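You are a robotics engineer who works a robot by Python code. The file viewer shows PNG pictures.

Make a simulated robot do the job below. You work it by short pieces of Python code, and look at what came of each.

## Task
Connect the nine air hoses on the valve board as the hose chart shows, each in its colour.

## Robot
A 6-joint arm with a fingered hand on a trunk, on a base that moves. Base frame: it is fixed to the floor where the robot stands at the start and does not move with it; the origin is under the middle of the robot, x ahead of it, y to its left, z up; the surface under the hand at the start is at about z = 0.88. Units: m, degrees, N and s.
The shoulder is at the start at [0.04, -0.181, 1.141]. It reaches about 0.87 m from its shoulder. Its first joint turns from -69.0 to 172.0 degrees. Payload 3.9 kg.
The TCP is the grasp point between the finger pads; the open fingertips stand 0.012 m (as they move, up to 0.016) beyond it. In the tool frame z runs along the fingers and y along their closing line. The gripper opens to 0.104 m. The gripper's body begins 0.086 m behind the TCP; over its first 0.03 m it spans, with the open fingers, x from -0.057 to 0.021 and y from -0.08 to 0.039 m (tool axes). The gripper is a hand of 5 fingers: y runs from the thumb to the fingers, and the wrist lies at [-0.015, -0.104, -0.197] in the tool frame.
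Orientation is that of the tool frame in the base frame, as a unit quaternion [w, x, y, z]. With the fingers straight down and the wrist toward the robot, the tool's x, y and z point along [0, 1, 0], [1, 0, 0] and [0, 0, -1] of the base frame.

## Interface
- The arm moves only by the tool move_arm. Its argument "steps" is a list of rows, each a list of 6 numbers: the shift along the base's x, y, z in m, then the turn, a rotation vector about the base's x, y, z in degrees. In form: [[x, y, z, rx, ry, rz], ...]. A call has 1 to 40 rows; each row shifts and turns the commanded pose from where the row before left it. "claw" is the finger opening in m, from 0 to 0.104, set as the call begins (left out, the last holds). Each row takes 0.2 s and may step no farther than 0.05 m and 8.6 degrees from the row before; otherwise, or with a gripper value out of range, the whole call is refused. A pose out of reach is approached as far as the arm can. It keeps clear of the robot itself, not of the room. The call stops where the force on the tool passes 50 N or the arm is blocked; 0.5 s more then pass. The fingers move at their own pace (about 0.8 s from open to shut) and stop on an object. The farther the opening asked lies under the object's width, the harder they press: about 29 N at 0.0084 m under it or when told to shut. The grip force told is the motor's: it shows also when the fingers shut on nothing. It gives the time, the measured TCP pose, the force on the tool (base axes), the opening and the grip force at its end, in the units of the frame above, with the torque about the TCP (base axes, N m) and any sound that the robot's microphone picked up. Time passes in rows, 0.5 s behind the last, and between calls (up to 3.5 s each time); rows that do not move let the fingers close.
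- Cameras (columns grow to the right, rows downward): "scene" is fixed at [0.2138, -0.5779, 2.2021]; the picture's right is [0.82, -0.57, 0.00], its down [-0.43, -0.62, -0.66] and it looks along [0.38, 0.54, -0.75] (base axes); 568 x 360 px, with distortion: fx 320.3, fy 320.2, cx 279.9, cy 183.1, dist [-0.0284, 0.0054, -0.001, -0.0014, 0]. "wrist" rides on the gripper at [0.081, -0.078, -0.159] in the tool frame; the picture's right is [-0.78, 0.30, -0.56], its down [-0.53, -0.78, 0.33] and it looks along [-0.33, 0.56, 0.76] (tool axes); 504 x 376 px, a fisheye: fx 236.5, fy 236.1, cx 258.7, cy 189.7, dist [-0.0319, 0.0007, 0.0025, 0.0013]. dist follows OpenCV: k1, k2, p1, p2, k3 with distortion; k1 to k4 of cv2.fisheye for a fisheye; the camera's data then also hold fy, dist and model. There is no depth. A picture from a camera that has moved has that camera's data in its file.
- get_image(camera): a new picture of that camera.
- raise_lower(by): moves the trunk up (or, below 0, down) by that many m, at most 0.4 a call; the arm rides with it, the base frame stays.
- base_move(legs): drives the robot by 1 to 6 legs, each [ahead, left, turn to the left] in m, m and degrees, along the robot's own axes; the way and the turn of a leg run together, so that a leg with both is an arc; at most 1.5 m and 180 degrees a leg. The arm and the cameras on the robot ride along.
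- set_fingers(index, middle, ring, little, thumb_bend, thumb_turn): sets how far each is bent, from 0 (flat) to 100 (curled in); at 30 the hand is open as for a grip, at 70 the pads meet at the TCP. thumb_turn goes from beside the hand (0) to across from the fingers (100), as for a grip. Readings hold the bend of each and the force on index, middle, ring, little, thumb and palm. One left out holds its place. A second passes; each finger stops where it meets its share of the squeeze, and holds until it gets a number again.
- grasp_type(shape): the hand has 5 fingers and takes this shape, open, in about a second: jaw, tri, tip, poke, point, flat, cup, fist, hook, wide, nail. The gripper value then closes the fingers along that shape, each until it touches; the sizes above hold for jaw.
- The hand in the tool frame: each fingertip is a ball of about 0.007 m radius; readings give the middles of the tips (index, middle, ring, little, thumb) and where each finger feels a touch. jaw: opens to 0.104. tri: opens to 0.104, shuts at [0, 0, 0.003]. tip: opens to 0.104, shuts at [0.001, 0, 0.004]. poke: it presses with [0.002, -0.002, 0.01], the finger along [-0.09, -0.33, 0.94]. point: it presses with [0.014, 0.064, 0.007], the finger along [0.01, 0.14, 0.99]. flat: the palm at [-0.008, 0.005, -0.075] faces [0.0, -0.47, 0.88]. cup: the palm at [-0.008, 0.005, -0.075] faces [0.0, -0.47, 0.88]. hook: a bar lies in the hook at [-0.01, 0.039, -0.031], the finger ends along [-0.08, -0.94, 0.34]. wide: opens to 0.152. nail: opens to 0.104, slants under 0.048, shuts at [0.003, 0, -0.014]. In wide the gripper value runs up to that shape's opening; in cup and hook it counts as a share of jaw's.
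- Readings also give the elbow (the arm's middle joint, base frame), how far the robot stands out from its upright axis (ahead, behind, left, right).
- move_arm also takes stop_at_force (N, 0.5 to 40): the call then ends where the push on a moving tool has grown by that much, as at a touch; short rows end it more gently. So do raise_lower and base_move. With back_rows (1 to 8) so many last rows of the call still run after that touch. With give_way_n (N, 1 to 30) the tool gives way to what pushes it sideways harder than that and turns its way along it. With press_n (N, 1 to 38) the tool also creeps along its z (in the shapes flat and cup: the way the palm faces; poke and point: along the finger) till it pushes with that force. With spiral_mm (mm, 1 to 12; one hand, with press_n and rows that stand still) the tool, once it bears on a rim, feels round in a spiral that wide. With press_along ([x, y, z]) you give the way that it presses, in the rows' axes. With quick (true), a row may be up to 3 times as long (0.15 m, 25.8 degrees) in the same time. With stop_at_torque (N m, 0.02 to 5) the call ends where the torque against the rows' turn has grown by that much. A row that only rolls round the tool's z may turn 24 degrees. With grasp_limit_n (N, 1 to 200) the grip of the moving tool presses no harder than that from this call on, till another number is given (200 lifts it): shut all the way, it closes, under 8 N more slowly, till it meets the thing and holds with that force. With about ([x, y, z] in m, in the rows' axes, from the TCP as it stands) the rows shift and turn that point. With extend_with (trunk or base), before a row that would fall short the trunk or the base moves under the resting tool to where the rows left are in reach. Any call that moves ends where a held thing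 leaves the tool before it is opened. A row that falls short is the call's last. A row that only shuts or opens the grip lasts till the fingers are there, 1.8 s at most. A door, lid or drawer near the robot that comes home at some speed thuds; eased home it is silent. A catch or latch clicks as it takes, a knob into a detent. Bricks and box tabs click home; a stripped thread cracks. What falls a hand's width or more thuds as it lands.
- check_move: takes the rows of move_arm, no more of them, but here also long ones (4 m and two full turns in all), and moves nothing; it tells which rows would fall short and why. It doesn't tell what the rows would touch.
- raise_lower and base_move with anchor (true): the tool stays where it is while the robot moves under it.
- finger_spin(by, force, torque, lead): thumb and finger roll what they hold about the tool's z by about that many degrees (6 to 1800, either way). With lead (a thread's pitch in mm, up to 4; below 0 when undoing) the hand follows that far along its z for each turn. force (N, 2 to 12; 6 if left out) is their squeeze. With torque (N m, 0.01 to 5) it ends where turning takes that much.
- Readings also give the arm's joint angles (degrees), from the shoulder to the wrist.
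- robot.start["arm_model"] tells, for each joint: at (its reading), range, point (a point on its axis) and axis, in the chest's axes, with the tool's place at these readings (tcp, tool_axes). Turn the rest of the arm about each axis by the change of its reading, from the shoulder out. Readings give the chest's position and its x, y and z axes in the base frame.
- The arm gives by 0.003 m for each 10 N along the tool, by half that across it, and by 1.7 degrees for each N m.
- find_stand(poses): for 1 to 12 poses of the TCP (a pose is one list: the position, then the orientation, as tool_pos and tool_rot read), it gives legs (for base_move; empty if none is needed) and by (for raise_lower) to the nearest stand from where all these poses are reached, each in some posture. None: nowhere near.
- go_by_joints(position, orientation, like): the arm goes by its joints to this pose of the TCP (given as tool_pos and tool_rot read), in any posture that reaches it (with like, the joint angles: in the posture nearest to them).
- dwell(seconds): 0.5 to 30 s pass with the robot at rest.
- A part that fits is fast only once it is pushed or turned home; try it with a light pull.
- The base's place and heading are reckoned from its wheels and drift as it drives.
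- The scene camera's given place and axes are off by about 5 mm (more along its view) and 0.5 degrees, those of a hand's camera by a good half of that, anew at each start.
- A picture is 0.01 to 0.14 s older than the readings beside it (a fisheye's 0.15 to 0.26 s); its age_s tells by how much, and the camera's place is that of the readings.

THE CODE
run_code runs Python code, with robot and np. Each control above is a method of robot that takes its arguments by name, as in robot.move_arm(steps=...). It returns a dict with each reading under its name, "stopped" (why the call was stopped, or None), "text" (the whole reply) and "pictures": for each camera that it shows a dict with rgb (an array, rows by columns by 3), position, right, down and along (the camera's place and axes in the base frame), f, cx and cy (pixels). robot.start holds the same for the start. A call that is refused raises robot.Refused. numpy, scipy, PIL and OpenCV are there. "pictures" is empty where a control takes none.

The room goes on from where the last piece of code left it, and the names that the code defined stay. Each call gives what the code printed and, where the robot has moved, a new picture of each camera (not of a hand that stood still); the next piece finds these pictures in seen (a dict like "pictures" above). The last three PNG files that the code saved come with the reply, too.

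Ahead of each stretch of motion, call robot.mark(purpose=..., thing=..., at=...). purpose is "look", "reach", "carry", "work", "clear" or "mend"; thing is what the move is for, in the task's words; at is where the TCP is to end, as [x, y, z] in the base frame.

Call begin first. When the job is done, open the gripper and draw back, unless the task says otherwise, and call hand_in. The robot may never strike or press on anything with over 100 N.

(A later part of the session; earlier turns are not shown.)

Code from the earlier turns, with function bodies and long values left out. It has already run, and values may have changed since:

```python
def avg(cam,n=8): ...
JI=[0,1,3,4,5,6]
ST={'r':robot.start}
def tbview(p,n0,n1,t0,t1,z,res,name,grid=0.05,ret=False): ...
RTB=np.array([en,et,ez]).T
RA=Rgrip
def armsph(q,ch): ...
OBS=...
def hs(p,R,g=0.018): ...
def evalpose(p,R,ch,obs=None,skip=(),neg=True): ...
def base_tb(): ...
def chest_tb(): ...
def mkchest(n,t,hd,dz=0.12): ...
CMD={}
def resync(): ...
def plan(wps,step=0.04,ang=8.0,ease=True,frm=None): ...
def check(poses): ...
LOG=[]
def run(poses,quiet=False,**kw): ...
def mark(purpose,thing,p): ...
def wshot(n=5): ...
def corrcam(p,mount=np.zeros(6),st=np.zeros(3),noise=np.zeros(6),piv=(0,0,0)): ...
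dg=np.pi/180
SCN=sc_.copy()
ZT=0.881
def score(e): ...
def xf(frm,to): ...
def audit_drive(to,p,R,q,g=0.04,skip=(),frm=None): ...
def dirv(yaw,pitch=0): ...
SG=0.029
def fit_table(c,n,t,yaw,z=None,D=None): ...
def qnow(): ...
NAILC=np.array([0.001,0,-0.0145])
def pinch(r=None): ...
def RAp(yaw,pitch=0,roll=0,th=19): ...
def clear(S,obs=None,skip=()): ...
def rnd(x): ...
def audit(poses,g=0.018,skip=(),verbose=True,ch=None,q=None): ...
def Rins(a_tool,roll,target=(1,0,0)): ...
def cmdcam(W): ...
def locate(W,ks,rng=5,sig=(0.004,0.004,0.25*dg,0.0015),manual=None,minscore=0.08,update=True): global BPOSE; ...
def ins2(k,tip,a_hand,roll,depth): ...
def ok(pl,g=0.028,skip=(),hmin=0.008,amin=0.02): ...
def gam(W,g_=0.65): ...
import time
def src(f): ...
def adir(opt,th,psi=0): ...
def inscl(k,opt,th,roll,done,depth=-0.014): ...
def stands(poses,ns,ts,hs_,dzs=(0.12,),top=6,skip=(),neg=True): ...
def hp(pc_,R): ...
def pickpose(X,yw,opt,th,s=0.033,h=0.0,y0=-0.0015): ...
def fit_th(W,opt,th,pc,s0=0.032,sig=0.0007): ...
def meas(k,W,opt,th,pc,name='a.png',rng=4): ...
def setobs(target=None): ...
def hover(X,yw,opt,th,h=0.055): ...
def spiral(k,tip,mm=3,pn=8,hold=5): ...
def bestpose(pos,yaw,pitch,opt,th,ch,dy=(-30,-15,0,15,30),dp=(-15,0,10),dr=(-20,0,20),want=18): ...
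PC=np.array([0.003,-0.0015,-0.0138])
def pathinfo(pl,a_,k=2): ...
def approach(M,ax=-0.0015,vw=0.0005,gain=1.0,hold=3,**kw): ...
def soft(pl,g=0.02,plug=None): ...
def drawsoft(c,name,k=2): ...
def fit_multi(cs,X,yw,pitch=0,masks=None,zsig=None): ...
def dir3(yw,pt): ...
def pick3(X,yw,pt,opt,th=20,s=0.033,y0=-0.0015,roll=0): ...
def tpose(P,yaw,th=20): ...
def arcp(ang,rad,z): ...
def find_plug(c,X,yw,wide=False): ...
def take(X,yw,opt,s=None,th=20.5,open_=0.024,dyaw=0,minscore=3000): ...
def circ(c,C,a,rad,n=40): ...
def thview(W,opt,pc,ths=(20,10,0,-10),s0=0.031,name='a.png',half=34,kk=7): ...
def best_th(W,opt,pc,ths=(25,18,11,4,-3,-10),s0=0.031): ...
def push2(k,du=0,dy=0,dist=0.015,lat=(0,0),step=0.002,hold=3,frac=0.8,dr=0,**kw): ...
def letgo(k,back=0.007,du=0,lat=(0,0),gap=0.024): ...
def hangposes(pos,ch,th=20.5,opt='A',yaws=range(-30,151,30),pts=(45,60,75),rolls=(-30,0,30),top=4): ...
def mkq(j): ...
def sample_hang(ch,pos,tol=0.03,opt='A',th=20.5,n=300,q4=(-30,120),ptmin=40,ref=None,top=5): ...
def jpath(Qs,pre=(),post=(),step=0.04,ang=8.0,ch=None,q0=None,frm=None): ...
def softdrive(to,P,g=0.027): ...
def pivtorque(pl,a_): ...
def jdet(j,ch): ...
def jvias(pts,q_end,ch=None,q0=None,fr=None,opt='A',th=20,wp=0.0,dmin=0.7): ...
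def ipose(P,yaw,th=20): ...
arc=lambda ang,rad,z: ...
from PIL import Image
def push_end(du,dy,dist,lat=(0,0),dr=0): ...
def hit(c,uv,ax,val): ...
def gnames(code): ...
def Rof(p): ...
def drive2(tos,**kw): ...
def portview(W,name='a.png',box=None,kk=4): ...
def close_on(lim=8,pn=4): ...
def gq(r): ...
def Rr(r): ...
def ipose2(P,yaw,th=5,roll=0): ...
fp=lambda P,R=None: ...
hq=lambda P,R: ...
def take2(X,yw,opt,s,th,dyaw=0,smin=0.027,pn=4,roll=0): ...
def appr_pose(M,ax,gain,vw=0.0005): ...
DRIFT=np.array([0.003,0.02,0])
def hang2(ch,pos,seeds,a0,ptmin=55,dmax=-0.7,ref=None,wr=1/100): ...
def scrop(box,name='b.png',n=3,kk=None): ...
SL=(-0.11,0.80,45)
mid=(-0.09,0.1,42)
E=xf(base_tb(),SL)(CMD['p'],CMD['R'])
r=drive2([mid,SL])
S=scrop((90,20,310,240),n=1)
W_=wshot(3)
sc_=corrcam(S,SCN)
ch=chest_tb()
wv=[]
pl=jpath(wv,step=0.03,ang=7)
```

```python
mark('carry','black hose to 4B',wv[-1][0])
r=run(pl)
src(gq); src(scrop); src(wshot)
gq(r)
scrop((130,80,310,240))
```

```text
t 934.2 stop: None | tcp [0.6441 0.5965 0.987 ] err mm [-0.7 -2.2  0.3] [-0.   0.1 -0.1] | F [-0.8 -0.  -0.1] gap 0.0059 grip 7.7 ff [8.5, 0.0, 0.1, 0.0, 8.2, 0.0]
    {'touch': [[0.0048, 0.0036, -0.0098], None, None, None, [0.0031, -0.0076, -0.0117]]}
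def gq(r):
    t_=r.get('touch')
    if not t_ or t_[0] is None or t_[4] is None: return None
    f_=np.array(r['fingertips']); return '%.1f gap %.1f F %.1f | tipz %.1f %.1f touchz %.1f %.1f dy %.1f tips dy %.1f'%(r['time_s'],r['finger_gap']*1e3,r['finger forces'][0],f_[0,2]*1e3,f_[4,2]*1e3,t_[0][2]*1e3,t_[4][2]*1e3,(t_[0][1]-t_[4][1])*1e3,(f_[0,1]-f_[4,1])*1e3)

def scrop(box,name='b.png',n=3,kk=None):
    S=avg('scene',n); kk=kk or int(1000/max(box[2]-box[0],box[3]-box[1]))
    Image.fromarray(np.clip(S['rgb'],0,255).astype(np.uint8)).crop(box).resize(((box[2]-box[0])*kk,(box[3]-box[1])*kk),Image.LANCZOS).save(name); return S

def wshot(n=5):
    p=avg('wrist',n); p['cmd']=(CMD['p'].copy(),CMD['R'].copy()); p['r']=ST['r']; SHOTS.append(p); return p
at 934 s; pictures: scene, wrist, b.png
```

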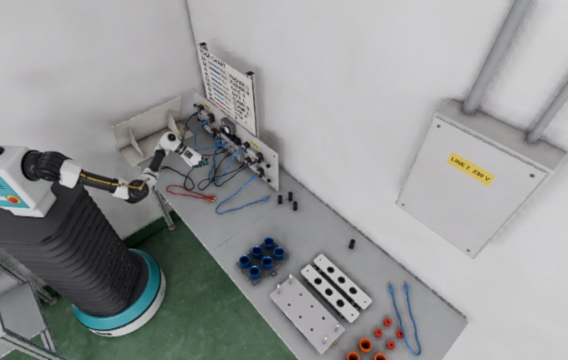

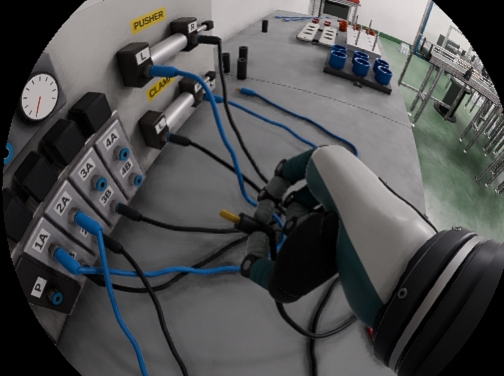

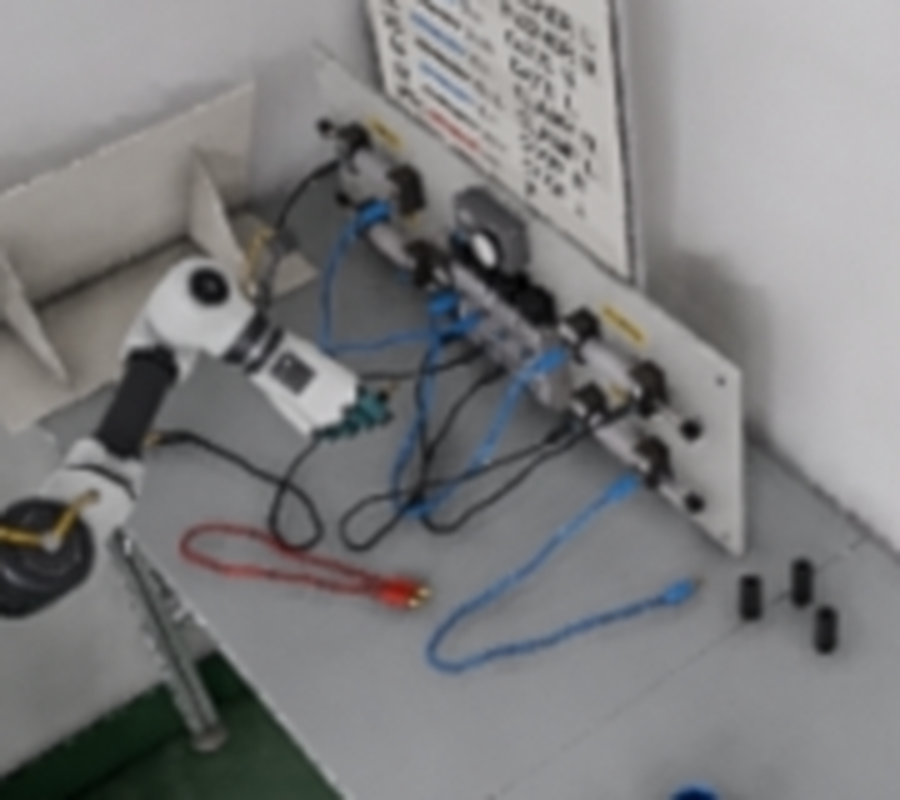

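```python
for x in LOG[-8:]: print(gq(x))
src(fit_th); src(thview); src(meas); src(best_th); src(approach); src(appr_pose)
W=wshot()
Image.fromarray(np.clip(gam(W,0.7)['rgb'],0,255).astype(np.uint8)).crop((200,160,330,290)).resize((1040,1040),Image.LANCZOS).save('a.png')
```

```text
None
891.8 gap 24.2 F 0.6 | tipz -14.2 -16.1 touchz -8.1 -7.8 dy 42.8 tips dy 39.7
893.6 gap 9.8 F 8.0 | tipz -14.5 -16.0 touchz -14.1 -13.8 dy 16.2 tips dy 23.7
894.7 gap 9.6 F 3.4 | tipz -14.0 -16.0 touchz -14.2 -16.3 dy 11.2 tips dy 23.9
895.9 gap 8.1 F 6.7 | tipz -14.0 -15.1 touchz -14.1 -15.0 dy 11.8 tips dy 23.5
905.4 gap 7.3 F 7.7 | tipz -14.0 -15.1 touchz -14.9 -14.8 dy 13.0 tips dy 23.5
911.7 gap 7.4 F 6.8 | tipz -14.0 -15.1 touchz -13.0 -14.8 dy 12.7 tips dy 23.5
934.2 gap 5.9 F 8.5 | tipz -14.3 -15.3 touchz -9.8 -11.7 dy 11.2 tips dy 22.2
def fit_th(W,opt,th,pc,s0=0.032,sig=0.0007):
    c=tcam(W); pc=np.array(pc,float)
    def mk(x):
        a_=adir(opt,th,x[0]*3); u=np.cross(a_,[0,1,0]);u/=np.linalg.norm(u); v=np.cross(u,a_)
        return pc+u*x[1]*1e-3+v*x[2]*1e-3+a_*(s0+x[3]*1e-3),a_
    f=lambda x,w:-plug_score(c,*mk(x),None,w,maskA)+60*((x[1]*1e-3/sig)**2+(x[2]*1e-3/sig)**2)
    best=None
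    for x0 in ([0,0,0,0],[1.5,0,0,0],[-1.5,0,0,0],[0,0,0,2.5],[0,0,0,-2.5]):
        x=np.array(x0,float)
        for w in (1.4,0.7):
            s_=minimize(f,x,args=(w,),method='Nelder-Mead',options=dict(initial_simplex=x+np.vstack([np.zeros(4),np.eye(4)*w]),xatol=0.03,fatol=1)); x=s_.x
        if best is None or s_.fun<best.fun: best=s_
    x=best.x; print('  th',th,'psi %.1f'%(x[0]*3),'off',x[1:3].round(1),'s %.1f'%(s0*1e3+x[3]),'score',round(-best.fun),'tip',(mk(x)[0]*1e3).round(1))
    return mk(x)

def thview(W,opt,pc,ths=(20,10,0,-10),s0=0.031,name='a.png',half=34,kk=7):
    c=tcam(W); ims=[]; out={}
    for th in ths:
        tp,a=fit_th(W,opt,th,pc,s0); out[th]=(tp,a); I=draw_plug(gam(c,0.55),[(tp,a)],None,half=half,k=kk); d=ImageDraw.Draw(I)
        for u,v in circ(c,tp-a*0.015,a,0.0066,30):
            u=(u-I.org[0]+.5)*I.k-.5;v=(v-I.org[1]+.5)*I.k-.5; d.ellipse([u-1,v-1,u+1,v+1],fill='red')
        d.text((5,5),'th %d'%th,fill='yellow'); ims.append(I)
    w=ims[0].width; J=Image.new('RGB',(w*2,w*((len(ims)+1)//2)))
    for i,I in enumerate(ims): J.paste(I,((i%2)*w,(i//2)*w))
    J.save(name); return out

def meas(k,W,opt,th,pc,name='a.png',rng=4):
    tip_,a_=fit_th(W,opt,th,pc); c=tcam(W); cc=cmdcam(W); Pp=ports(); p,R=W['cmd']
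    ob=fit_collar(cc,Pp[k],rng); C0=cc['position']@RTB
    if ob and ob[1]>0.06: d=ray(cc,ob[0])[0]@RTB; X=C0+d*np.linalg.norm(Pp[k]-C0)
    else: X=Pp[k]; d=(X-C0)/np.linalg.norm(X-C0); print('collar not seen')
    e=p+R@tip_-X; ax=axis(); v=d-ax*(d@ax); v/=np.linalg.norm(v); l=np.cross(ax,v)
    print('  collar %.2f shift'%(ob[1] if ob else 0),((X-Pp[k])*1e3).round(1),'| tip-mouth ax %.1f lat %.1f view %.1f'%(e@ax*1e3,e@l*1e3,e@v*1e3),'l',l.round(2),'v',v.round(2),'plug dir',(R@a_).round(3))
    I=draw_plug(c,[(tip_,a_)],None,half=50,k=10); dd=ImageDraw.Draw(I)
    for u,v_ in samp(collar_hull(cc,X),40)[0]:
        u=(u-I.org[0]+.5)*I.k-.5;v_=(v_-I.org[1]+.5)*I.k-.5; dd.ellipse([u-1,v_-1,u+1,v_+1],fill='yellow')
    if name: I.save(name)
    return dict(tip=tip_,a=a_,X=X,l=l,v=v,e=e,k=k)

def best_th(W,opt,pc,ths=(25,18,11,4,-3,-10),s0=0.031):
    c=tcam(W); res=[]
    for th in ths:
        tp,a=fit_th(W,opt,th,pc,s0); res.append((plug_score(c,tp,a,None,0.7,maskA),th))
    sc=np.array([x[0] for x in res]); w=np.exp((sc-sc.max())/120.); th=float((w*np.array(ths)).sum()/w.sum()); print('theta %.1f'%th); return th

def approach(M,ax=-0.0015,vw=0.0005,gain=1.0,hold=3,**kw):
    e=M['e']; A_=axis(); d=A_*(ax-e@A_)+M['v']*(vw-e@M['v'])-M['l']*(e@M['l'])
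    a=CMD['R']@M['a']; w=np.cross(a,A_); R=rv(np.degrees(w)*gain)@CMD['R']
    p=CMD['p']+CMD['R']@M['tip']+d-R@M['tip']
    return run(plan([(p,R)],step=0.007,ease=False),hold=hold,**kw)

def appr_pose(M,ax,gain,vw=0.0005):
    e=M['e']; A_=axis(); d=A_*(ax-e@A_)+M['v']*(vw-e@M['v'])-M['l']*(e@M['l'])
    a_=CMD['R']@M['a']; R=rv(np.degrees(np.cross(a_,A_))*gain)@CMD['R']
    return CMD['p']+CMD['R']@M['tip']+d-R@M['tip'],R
at 934 s; pictures: a.png
```

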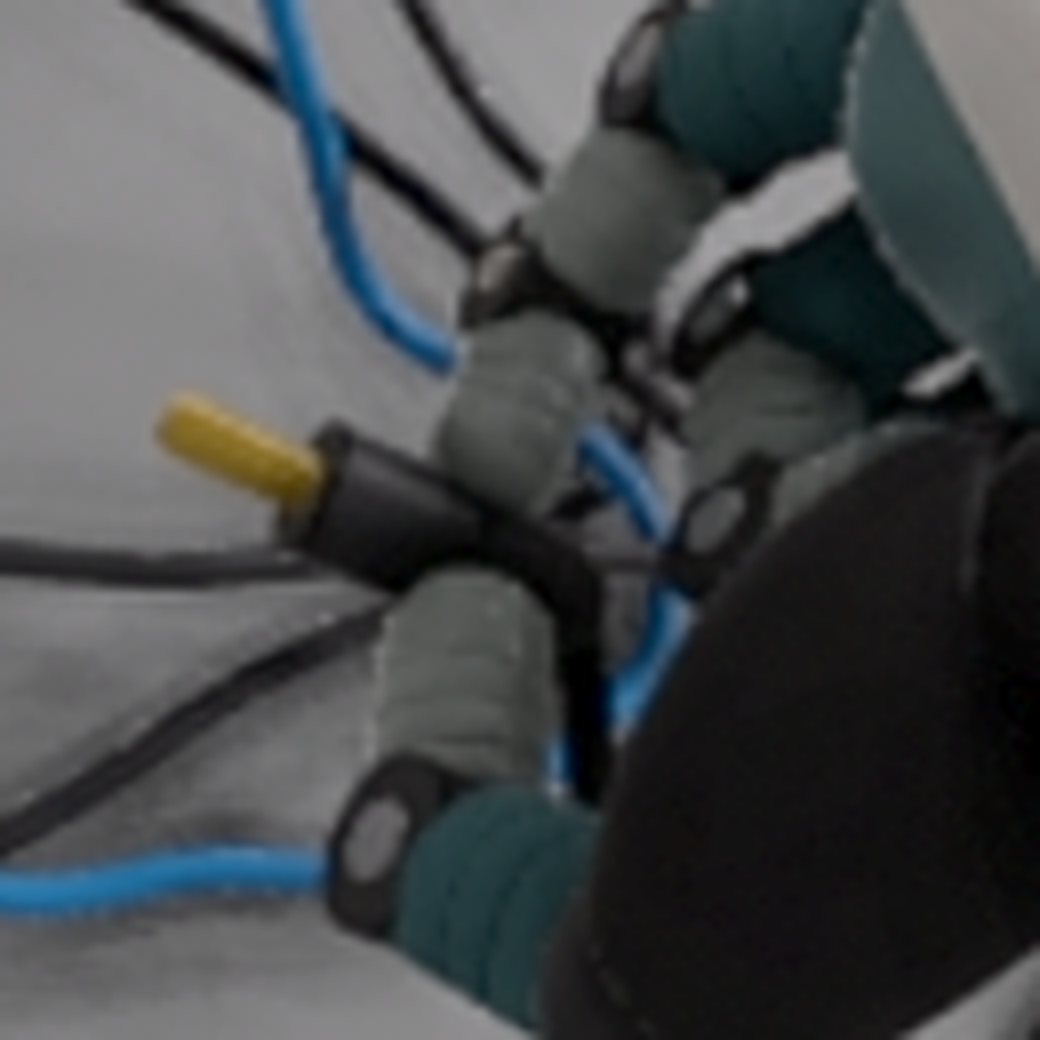

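```python
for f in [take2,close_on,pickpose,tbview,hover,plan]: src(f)
print(PC, NAILC)
pc=pinch(); th=best_th(W,'A',pc+[0,0,0.002])
```

```text
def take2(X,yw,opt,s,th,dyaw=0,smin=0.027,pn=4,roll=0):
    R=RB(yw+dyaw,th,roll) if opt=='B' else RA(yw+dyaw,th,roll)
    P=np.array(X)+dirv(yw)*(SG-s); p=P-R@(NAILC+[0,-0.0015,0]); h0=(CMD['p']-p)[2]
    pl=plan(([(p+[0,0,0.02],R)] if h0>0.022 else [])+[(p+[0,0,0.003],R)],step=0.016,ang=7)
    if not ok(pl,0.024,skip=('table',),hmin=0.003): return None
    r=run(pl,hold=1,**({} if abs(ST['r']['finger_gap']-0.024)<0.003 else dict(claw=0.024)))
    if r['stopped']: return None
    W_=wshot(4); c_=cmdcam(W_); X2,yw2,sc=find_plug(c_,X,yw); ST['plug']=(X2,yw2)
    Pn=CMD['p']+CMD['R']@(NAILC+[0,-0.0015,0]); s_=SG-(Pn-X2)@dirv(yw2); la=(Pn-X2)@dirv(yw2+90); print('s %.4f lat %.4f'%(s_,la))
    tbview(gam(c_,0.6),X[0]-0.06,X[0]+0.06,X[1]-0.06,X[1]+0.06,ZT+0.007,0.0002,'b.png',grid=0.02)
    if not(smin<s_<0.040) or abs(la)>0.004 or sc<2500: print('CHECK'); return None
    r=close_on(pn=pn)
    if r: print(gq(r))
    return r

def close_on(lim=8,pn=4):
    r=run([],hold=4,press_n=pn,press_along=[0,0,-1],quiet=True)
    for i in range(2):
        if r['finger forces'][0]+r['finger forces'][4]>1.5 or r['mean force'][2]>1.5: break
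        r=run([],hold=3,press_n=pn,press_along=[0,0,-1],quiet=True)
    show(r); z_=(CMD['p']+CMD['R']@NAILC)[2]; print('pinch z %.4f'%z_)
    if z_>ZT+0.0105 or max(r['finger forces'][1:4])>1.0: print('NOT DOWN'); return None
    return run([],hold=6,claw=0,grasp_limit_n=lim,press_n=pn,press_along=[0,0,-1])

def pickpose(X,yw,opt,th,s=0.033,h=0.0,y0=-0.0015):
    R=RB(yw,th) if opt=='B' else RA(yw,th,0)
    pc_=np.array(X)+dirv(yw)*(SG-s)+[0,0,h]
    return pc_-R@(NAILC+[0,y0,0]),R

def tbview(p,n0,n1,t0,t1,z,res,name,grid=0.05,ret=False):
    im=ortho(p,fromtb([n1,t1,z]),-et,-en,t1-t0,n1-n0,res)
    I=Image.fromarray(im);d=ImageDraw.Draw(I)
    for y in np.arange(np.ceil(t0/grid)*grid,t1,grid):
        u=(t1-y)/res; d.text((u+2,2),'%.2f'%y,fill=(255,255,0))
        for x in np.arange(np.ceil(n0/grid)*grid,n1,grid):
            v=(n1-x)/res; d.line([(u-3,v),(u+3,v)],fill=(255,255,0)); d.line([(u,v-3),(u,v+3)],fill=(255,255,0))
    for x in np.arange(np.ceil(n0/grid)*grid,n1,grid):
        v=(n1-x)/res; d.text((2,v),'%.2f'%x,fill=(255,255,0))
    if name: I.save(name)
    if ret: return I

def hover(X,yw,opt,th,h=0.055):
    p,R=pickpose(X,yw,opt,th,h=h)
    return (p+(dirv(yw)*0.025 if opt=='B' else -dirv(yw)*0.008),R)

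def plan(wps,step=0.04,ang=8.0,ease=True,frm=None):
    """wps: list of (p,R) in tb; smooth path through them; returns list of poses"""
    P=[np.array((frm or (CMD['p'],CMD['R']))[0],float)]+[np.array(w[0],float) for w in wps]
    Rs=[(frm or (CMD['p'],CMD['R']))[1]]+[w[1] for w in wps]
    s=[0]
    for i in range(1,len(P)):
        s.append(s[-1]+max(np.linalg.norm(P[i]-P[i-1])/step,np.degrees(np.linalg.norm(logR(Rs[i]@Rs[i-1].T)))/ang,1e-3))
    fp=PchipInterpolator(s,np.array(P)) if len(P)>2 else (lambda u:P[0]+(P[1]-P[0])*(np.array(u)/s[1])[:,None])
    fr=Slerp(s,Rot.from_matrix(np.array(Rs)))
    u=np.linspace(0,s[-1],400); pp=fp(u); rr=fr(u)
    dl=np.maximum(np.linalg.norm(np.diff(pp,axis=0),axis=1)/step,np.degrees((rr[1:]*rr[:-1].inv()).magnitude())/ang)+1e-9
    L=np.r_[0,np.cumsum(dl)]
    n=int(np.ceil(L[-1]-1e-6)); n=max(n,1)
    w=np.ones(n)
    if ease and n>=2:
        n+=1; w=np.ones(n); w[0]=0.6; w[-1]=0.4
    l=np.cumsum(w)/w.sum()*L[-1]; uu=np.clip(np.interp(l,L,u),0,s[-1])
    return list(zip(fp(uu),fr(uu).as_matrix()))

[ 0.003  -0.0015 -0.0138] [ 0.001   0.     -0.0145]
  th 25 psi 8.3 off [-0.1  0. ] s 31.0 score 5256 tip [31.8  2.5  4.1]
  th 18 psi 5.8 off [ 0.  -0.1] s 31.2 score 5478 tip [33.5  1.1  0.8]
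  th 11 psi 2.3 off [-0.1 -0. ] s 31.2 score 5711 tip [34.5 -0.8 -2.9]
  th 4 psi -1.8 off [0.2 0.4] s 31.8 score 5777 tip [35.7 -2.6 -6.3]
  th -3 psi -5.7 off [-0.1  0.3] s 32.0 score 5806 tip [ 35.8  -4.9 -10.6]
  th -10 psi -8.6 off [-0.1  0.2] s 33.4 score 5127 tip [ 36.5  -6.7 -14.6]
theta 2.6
at 934 s; pictures: none, as the robot has not moved
```

```python
c=locate(W,['4A','4B','3A','P'],rng=12,sig=(0.01,0.01,0.6*dg,0.0015))
tbview(gam(c,0.6),0.45,0.85,0.45,0.90,ZT+0.004,0.0005,'a.png')
S=avg('scene',3); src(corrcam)
tbview(gam(corrcam(S,SCN),0.8),0.38,0.85,0.35,1.0,ZT+0.004,0.0007,'b.png')
```

```text
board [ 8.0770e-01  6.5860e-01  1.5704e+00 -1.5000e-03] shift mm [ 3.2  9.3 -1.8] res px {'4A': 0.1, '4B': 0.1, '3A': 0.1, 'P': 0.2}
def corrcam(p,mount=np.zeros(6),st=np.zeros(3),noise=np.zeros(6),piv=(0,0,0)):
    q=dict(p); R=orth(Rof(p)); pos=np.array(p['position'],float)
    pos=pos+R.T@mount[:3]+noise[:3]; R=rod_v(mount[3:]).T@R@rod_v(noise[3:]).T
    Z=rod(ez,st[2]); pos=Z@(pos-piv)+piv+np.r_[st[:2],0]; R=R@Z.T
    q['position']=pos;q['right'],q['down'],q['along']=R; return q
at 934 s; pictures: a.png, b.png
```

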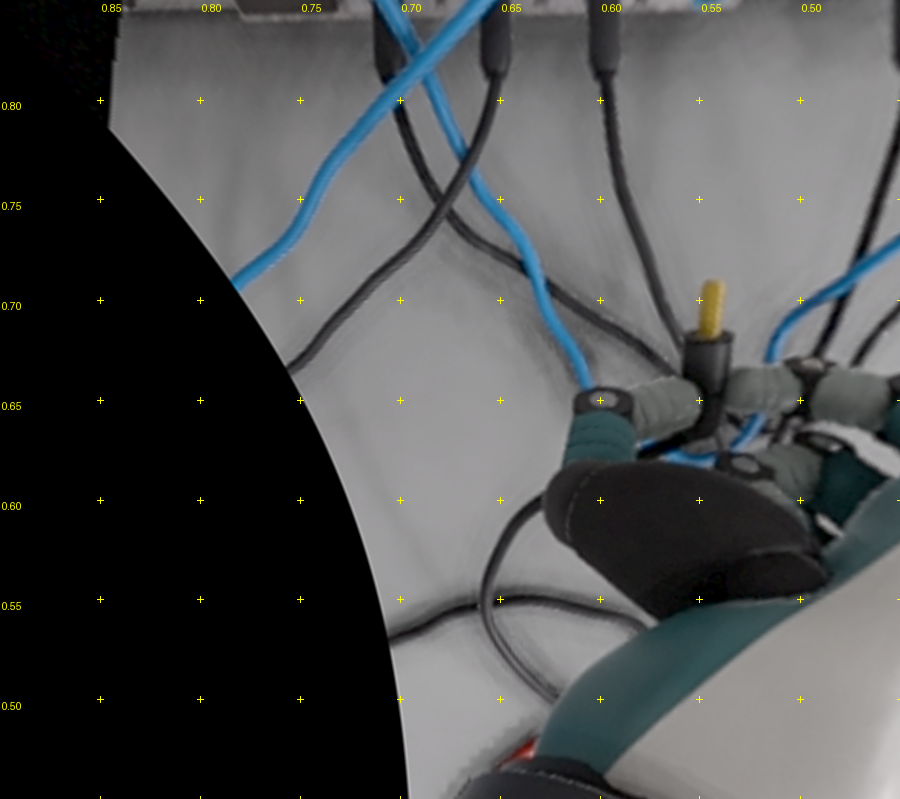

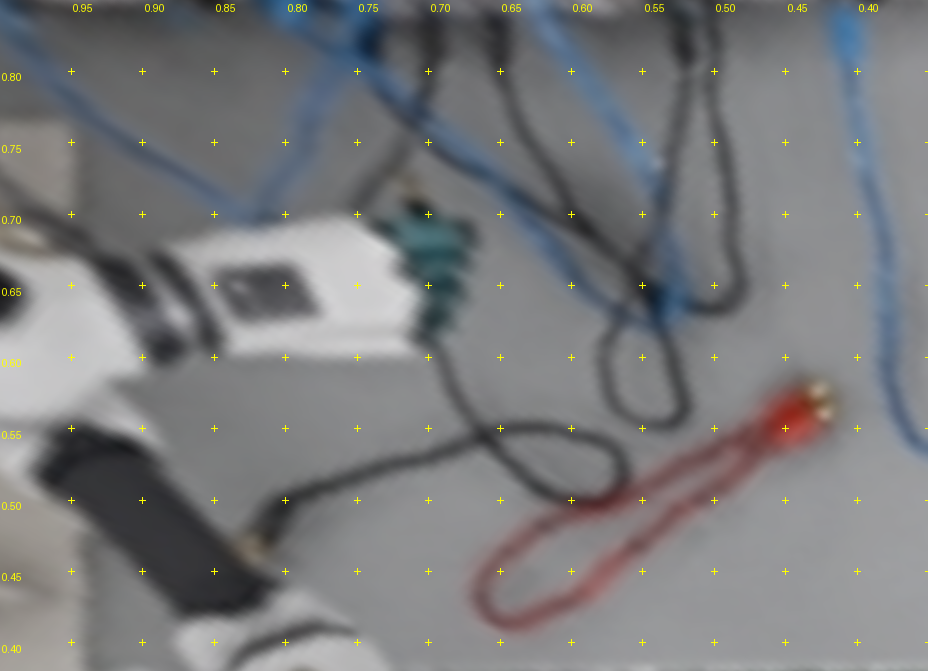

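```python
setobs('4B')
Rp=RA(0,22,0); Pp_=np.array([0.662,0.68,ZT+0.007])
pdn=Pp_-Rp@(NAILC+[0,-0.0015,0])
pl=plan([(pdn+[-0.004,-0.01,0.05],Rp),(pdn+[0,0,0.018],Rp),(pdn+[0,0,0.007],Rp)],step=0.022,ang=6)
print(len(pl),ok(pl,0.014,skip=('table',)))
ch=chest_tb()
for th in (22,15,8):
  for roll in (25,32,40):
    a_=adir('A',th); tip=NAILC+a_*0.032
    p,R=ins2('4B',tip,a_,roll,0.015); e=evalpose(p,R,ch)
    print(th,roll,None if e is None else (e[0][JI].round(0),round(e[1]),rnd(e[3])),rnd(clear(hs(p,R,0.008))))
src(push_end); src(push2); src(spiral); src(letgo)
```

```text
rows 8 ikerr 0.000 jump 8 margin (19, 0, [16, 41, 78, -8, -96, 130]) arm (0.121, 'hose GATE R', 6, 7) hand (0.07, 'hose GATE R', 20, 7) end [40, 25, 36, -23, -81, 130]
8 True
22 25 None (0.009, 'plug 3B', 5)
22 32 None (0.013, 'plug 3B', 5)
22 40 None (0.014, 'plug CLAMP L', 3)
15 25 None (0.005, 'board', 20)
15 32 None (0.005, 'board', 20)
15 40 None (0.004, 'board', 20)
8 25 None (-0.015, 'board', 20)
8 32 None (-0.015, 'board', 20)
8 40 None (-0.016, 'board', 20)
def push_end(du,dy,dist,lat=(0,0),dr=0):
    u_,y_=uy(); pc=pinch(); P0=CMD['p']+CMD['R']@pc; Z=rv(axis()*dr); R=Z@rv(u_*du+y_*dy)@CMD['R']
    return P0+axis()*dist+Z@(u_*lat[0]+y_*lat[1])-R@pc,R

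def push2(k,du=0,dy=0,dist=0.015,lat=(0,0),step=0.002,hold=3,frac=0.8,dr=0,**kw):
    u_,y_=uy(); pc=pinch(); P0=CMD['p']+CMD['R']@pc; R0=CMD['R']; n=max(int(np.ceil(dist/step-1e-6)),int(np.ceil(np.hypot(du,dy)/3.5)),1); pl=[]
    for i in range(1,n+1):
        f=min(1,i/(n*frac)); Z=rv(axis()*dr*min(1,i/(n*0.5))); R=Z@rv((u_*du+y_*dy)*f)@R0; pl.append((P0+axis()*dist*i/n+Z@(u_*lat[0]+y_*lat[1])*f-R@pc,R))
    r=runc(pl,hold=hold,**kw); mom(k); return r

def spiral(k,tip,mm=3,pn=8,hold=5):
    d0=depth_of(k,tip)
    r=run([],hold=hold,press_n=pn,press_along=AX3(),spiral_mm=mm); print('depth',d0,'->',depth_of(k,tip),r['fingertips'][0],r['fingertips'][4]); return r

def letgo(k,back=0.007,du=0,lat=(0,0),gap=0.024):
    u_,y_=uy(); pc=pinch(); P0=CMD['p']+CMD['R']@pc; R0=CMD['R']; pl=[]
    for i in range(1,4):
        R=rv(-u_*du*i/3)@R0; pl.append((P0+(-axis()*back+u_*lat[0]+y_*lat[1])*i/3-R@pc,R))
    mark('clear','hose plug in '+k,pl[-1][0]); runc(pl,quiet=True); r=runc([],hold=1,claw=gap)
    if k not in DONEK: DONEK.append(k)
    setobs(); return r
at 934 s; pictures: scene, wrist
```

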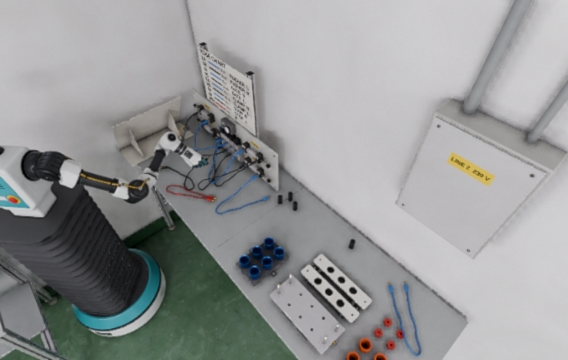

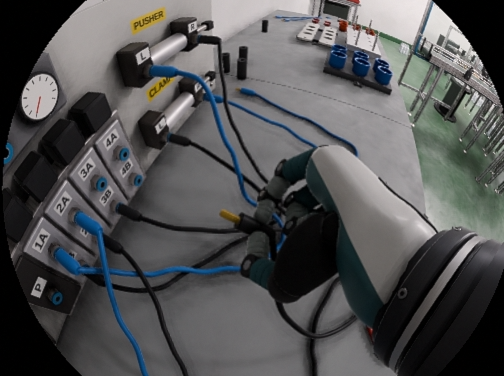

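```python
mark('mend','black hose plug',pdn)
r=run(pl,hold=0); print(gq(r))
if not r['stopped']:
    r=run([],hold=4,claw=0.0125,press_n=5,press_along=[0,0,-1]); z_=(CMD['p']+CMD['R']@NAILC)[2]; print('pinch z %.4f'%z_, r['mean force'])
W=wshot(3)
c=cmdcam(W); X2,yw2,sc=find_plug(c,np.r_[Pp_[:2]+dirv(0)[:2]*(0.032-SG),ZT+0.007],0); print(X2,yw2,sc)
Pn=CMD['p']+CMD['R']@(NAILC+[0,-0.0015,0]); print('s %.4f lat %.4f'%(SG-(Pn-X2)@dirv(yw2),(Pn-X2)@dirv(yw2+90)))
Image.fromarray(np.clip(gam(W,0.7)['rgb'],0,255).astype(np.uint8)).crop((200,160,330,290)).resize((1040,1040),Image.LANCZOS).save('a.png')
```

```text
t 936.3 stop: None | tcp [0.6665 0.6783 0.8815] err mm [-0.1 -0.2  0.3] [-0.1 -0.2 -0. ] | F [-0.1  0.8  0. ] gap 0.0061 grip 6.7 ff [6.3, 0.0, 0.0, 0.1, 5.8, 0.1]
    {'touch': [[0.0023, 0.004, -0.0102], None, None, None, [0.0036, -0.0082, -0.0114]]}
936.3 gap 6.1 F 6.3 | tipz -14.3 -15.3 touchz -10.2 -11.4 dy 12.2 tips dy 22.2
t 937.9 stop: None | tcp [0.6664 0.6813 0.8791] err mm [-0.1  2.9 -2.2] [-0.1 -0.2  0.1] | F [-1.   0.3  4.2] gap 0.0132 grip 0.0 ff [0.0, 0.0, 0.1, 0.1, 4.2, 0.0]
    {'mean force': [-0.79, 0.5, 2.08], 'touch': [None, None, None, None, [0.009, -0.0094, -0.0093]]}
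pinch z 0.8929 [-0.79, 0.5, 2.08]
plug [0.6612 0.6796 0.888 ] yaw -19.7 score 1712
[0.6611537  0.67963328 0.888     ] -19.65545861283388 1711.8003345869395
s 0.0294 lat 0.0032
at 938 s; pictures: scene, wrist, a.png
```

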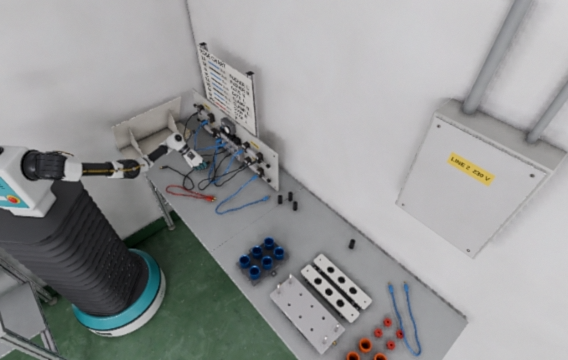

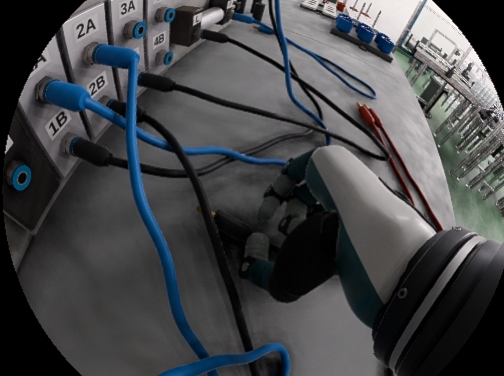

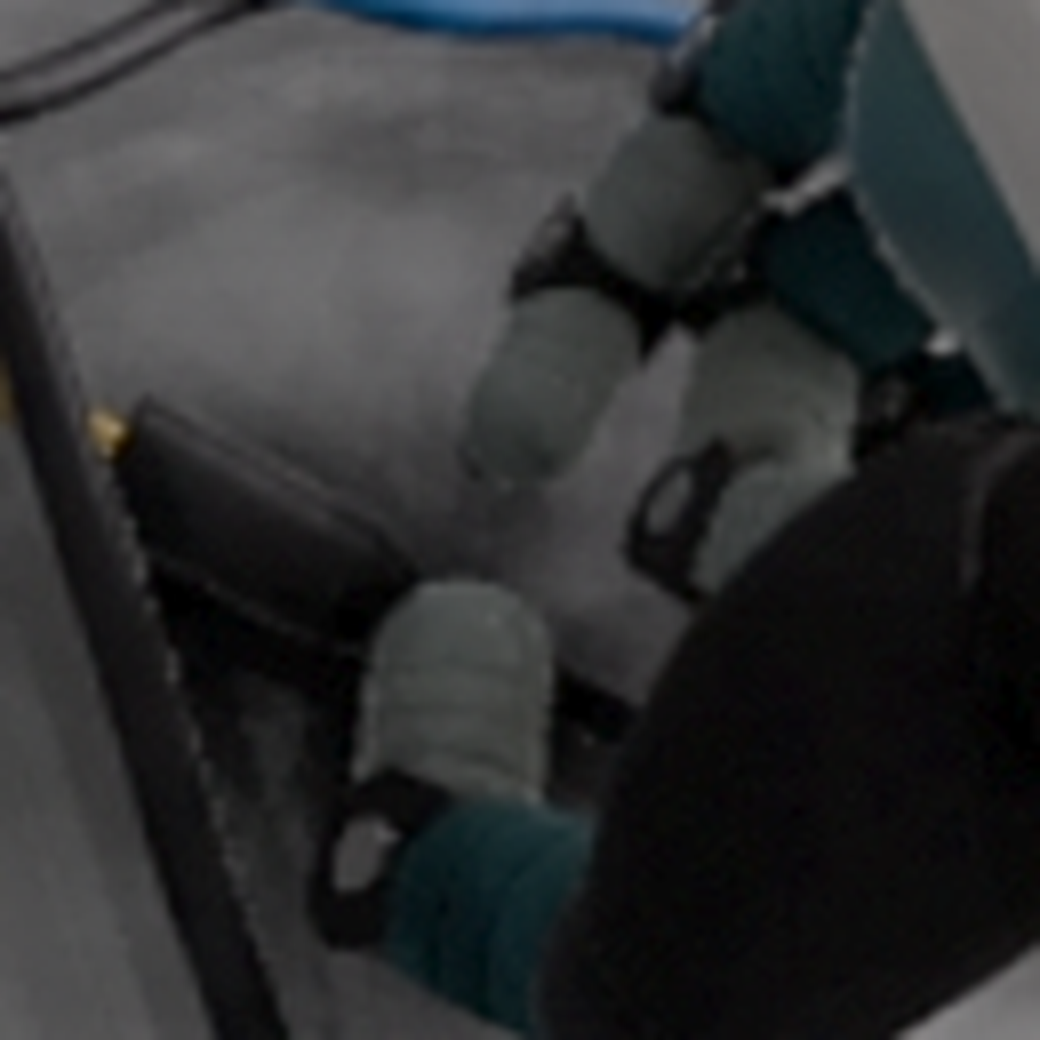

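```python
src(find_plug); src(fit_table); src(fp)
X2,yw2,sc=find_plug(c,np.r_[0.68,0.69,ZT+0.007],0); print(X2,yw2,sc)
tbview(gam(c,0.5),0.60,0.74,0.62,0.76,ZT+0.007,0.00015,'a.png',grid=0.02)
r=ST['r']; print((CMD['p']+np.array(r['fingertips'])@CMD['R'].T).round(4), SG)
print((CMD['p']+CMD['R']@np.array(r['touch'][4])).round(4))
```

```text
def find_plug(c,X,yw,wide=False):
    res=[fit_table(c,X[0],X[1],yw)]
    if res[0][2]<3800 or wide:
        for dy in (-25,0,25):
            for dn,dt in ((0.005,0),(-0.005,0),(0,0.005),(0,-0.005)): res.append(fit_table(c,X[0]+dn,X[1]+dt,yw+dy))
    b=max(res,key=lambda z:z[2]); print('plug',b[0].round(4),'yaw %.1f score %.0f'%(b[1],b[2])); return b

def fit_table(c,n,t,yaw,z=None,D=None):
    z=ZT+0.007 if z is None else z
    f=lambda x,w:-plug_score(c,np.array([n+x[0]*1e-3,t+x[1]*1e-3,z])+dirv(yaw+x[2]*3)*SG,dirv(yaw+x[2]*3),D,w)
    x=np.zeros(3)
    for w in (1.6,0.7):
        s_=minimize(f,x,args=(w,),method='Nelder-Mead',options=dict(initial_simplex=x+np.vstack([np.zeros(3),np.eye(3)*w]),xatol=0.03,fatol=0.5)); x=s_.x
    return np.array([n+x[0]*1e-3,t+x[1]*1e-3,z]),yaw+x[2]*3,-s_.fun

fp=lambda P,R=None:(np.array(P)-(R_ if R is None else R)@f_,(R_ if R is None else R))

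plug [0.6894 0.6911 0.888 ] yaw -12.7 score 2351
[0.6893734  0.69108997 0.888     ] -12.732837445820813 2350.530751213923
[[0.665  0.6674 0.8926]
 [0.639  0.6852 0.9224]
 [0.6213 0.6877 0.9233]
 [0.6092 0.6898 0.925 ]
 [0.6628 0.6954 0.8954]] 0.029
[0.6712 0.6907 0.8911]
at 938 s; pictures: a.png
```

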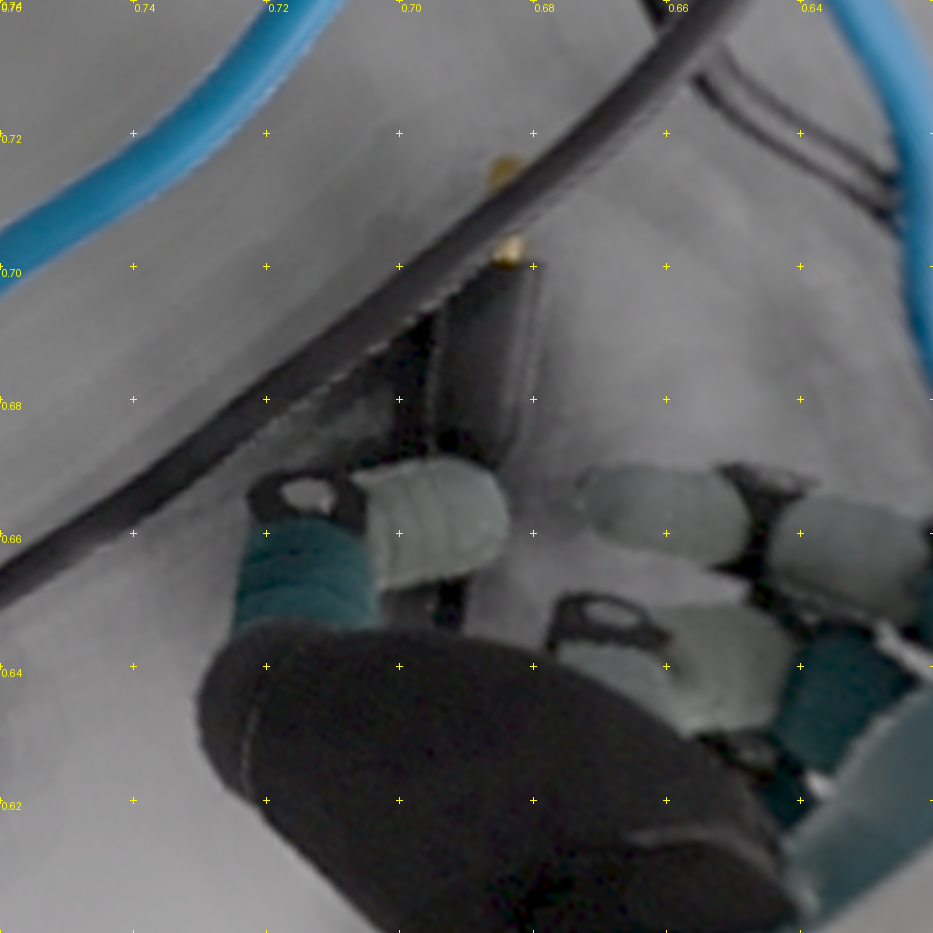

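```python
X=np.array([0.688,0.687,ZT+0.007]); yw=-6
p,R=pickpose(X,yw,'A',23,s=0.034,h=0.013)
pl=plan([(CMD['p']+[0.002,0.001,0.009],CMD['R']),(p,R)],step=0.008,ang=5)
print(ok(pl,0.024,skip=('table',),hmin=0.0))
mark('mend','black hose plug',p)
r=run(pl,hold=1,claw=0.024)
W=wshot(4); c=cmdcam(W); X2,yw2,sc=find_plug(c,X,yw,wide=True)
tbview(gam(c,0.5),0.62,0.76,0.62,0.76,ZT+0.007,0.00015,'a.png',grid=0.02)
```

```text
rows 5 ikerr 0.007 jump 17 margin (-1, 4, [62, 24, 1, -34, -66, 143]) arm (0.093, 'hose GATE R', 6, 4) hand (0.051, 'hose GATE R', 20, 4) end [62, 24, 1, -34, -66, 143]
NOT OK ['would fall short: row 5 (row 5: joint 3 at its end (1 is at the shoulder); short by 0.003 m and 1.0 degrees; another posture of the arm reaches the last pose; with extend_with the robot looks for a place from which the rows are in reach)']
False
t 939.6 stop: None | tcp [0.6849 0.6833 0.8854] err mm [-2.7 -2.3 -1.9] [-0.1  0.4  0.4] | F [-0.4 -0.6 -1. ] gap 0.025 grip 0.1 ff [0.0, 0.0, 0.0, 0.0, 0.0, 0.0]
    {'out of reach, approached as far as the arm can': 'row 5 (row 5: joint 3 at its end (1 is at the shoulder); short by 0.003 m and 1.0 degrees)'}
plug [0.6966 0.6904 0.888 ] yaw -39.2 score 1215
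at 940 s; pictures: scene, wrist, a.png
```

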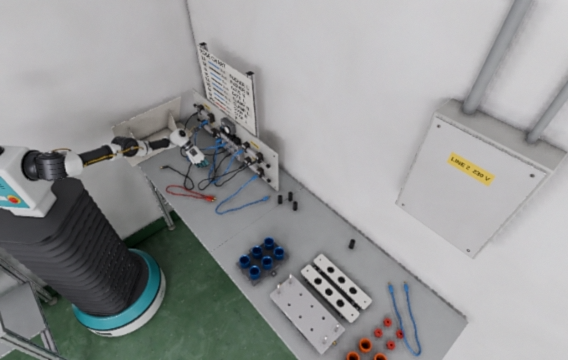

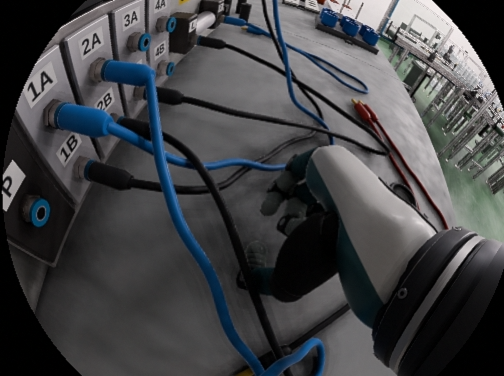

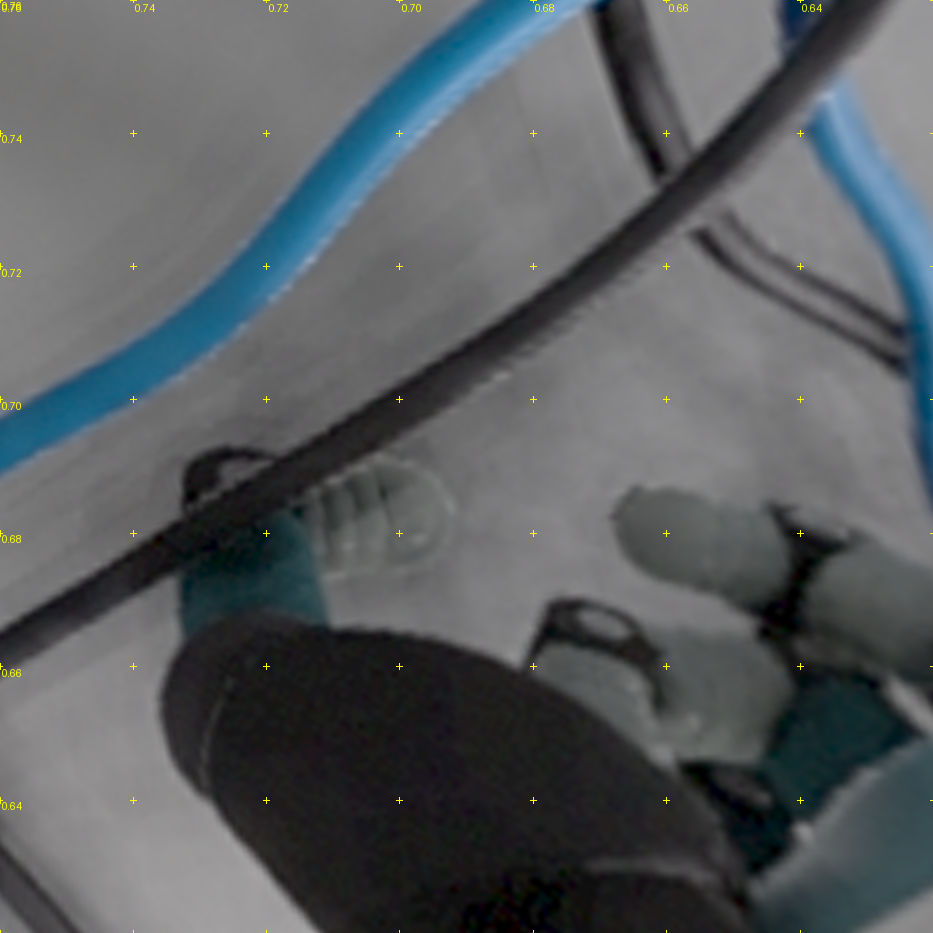

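```python
resync()
tbview(gam(c,0.55),0.50,0.80,0.62,0.92,ZT+0.007,0.0003,'a.png',grid=0.05)
S=avg('scene',3)
tbview(gam(corrcam(S,SCN),0.8),0.38,0.85,0.35,1.0,ZT+0.004,0.0007,'b.png')
print(c['position']@RTB, qnow().round(0))
```

```text
[0.70683432 0.76033687 1.0624456 ] [ 59.  24.   0.   3. -33. -70. 141.]
at 940 s; pictures: a.png, b.png
```

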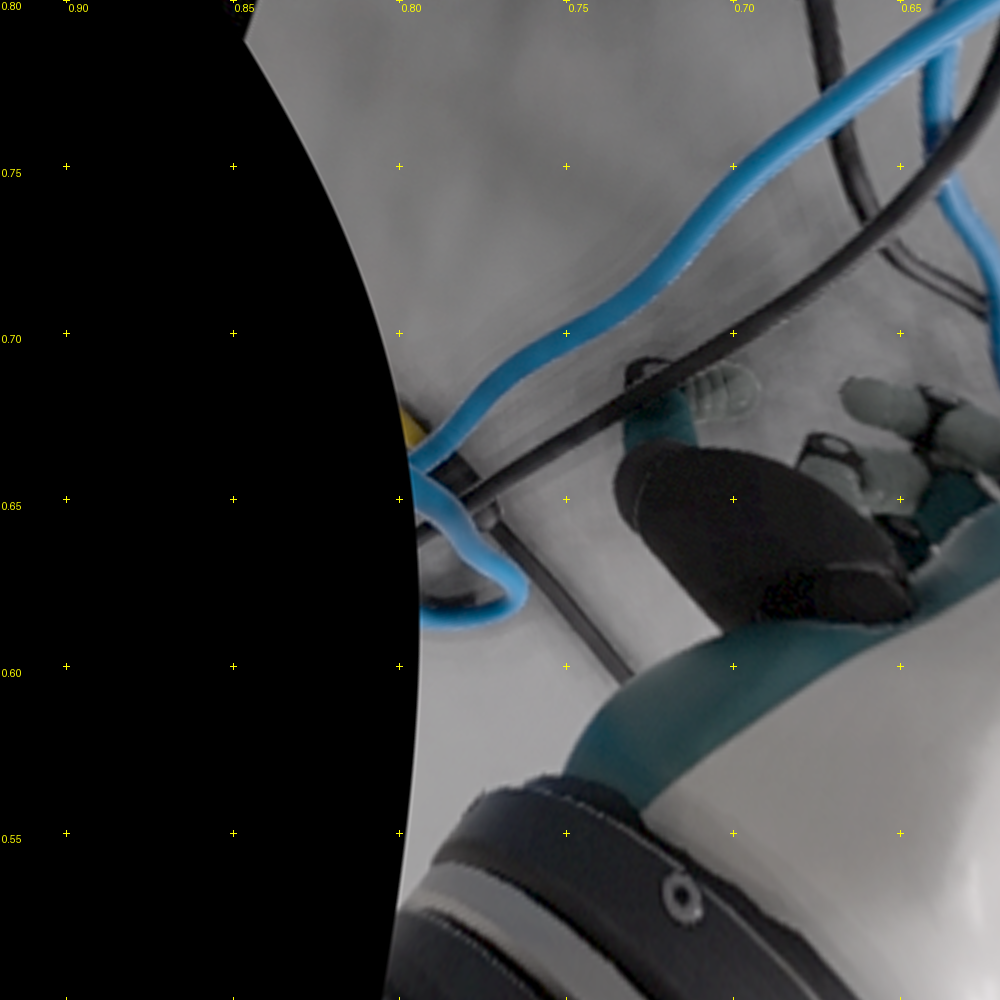

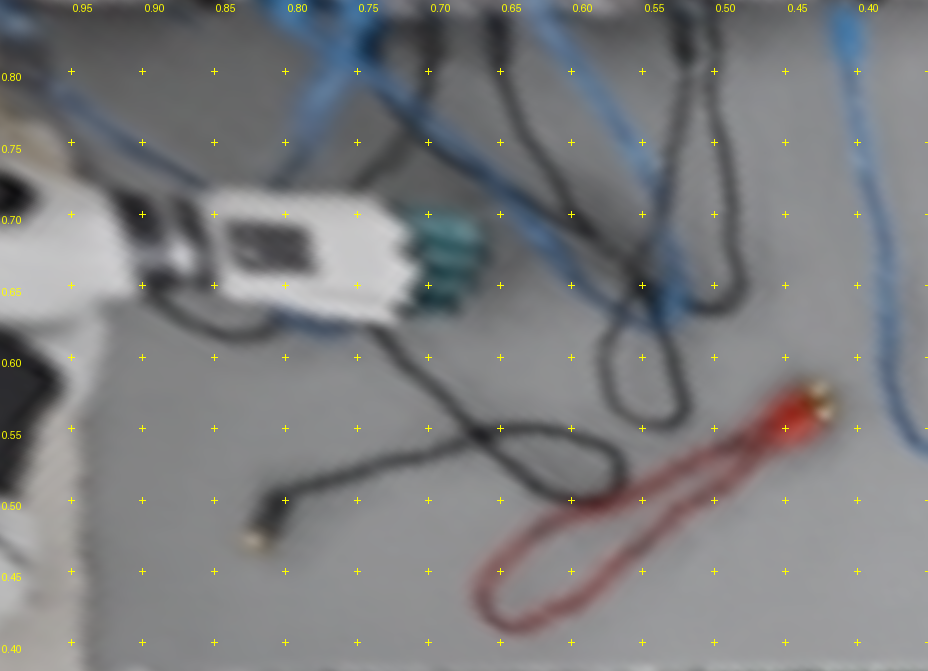

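```python
Xb=np.array([0.487,0.812,ZT+0.007]); ywb=152
a_=adir('A',20); tip=NAILC+a_*0.032
P4=[ins2('4B',tip,a_,33,d) for d in (-0.03,0.015)]
poses=[pickpose(Xb,ywb,'A',22),P4[0],P4[1]]
t0=time.time()
res=stands(poses,(-0.03,0.01,0.045,0.075),(0.68,0.73,0.78),(20,30,40,50),dzs=(0.17,),top=10)
print(time.time()-t0)
for x in res[:3]:
    ch=mkchest(*x[2]); print([evalpose(p,R,ch)[0][JI].round(0).tolist() for p,R in poses])
```

```text
(30, [30, 34, 34], (0.045, 0.78, 40, 0.17))
(29, [34, 29, 34], (0.01, 0.68, 50, 0.17))
(27, [33, 27, 38], (0.01, 0.73, 50, 0.17))
(25, [28, 30, 25], (0.01, 0.73, 40, 0.17))
(25, [25, 28, 31], (0.045, 0.73, 40, 0.17))
(25, [25, 28, 33], (0.075, 0.78, 40, 0.17))
(23, [37, 33, 23], (0.01, 0.78, 40, 0.17))
(23, [23, 28, 28], (0.075, 0.73, 40, 0.17))
(22, [22, 27, 23], (0.01, 0.68, 40, 0.17))
(21, [21, 27, 28], (0.045, 0.78, 30, 0.17))
1.1971068382263184
[[-12.0, 37.0, 114.0, 62.0, -64.0, -4.0], [5.0, 54.0, 82.0, 41.0, -80.0, 134.0], [21.0, 47.0, 64.0, 32.0, -81.0, 122.0]]
[[-5.0, 34.0, 107.0, 56.0, -64.0, 2.0], [5.0, 55.0, 79.0, 40.0, -81.0, 142.0], [22.0, 48.0, 60.0, 31.0, -81.0, 129.0]]
[[-15.0, 46.0, 110.0, 65.0, -53.0, 3.0], [-7.0, 65.0, 81.0, 52.0, -72.0, 145.0], [15.0, 55.0, 61.0, 40.0, -77.0, 128.0]]
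at 940 s; pictures: none, as the robot has not moved
```

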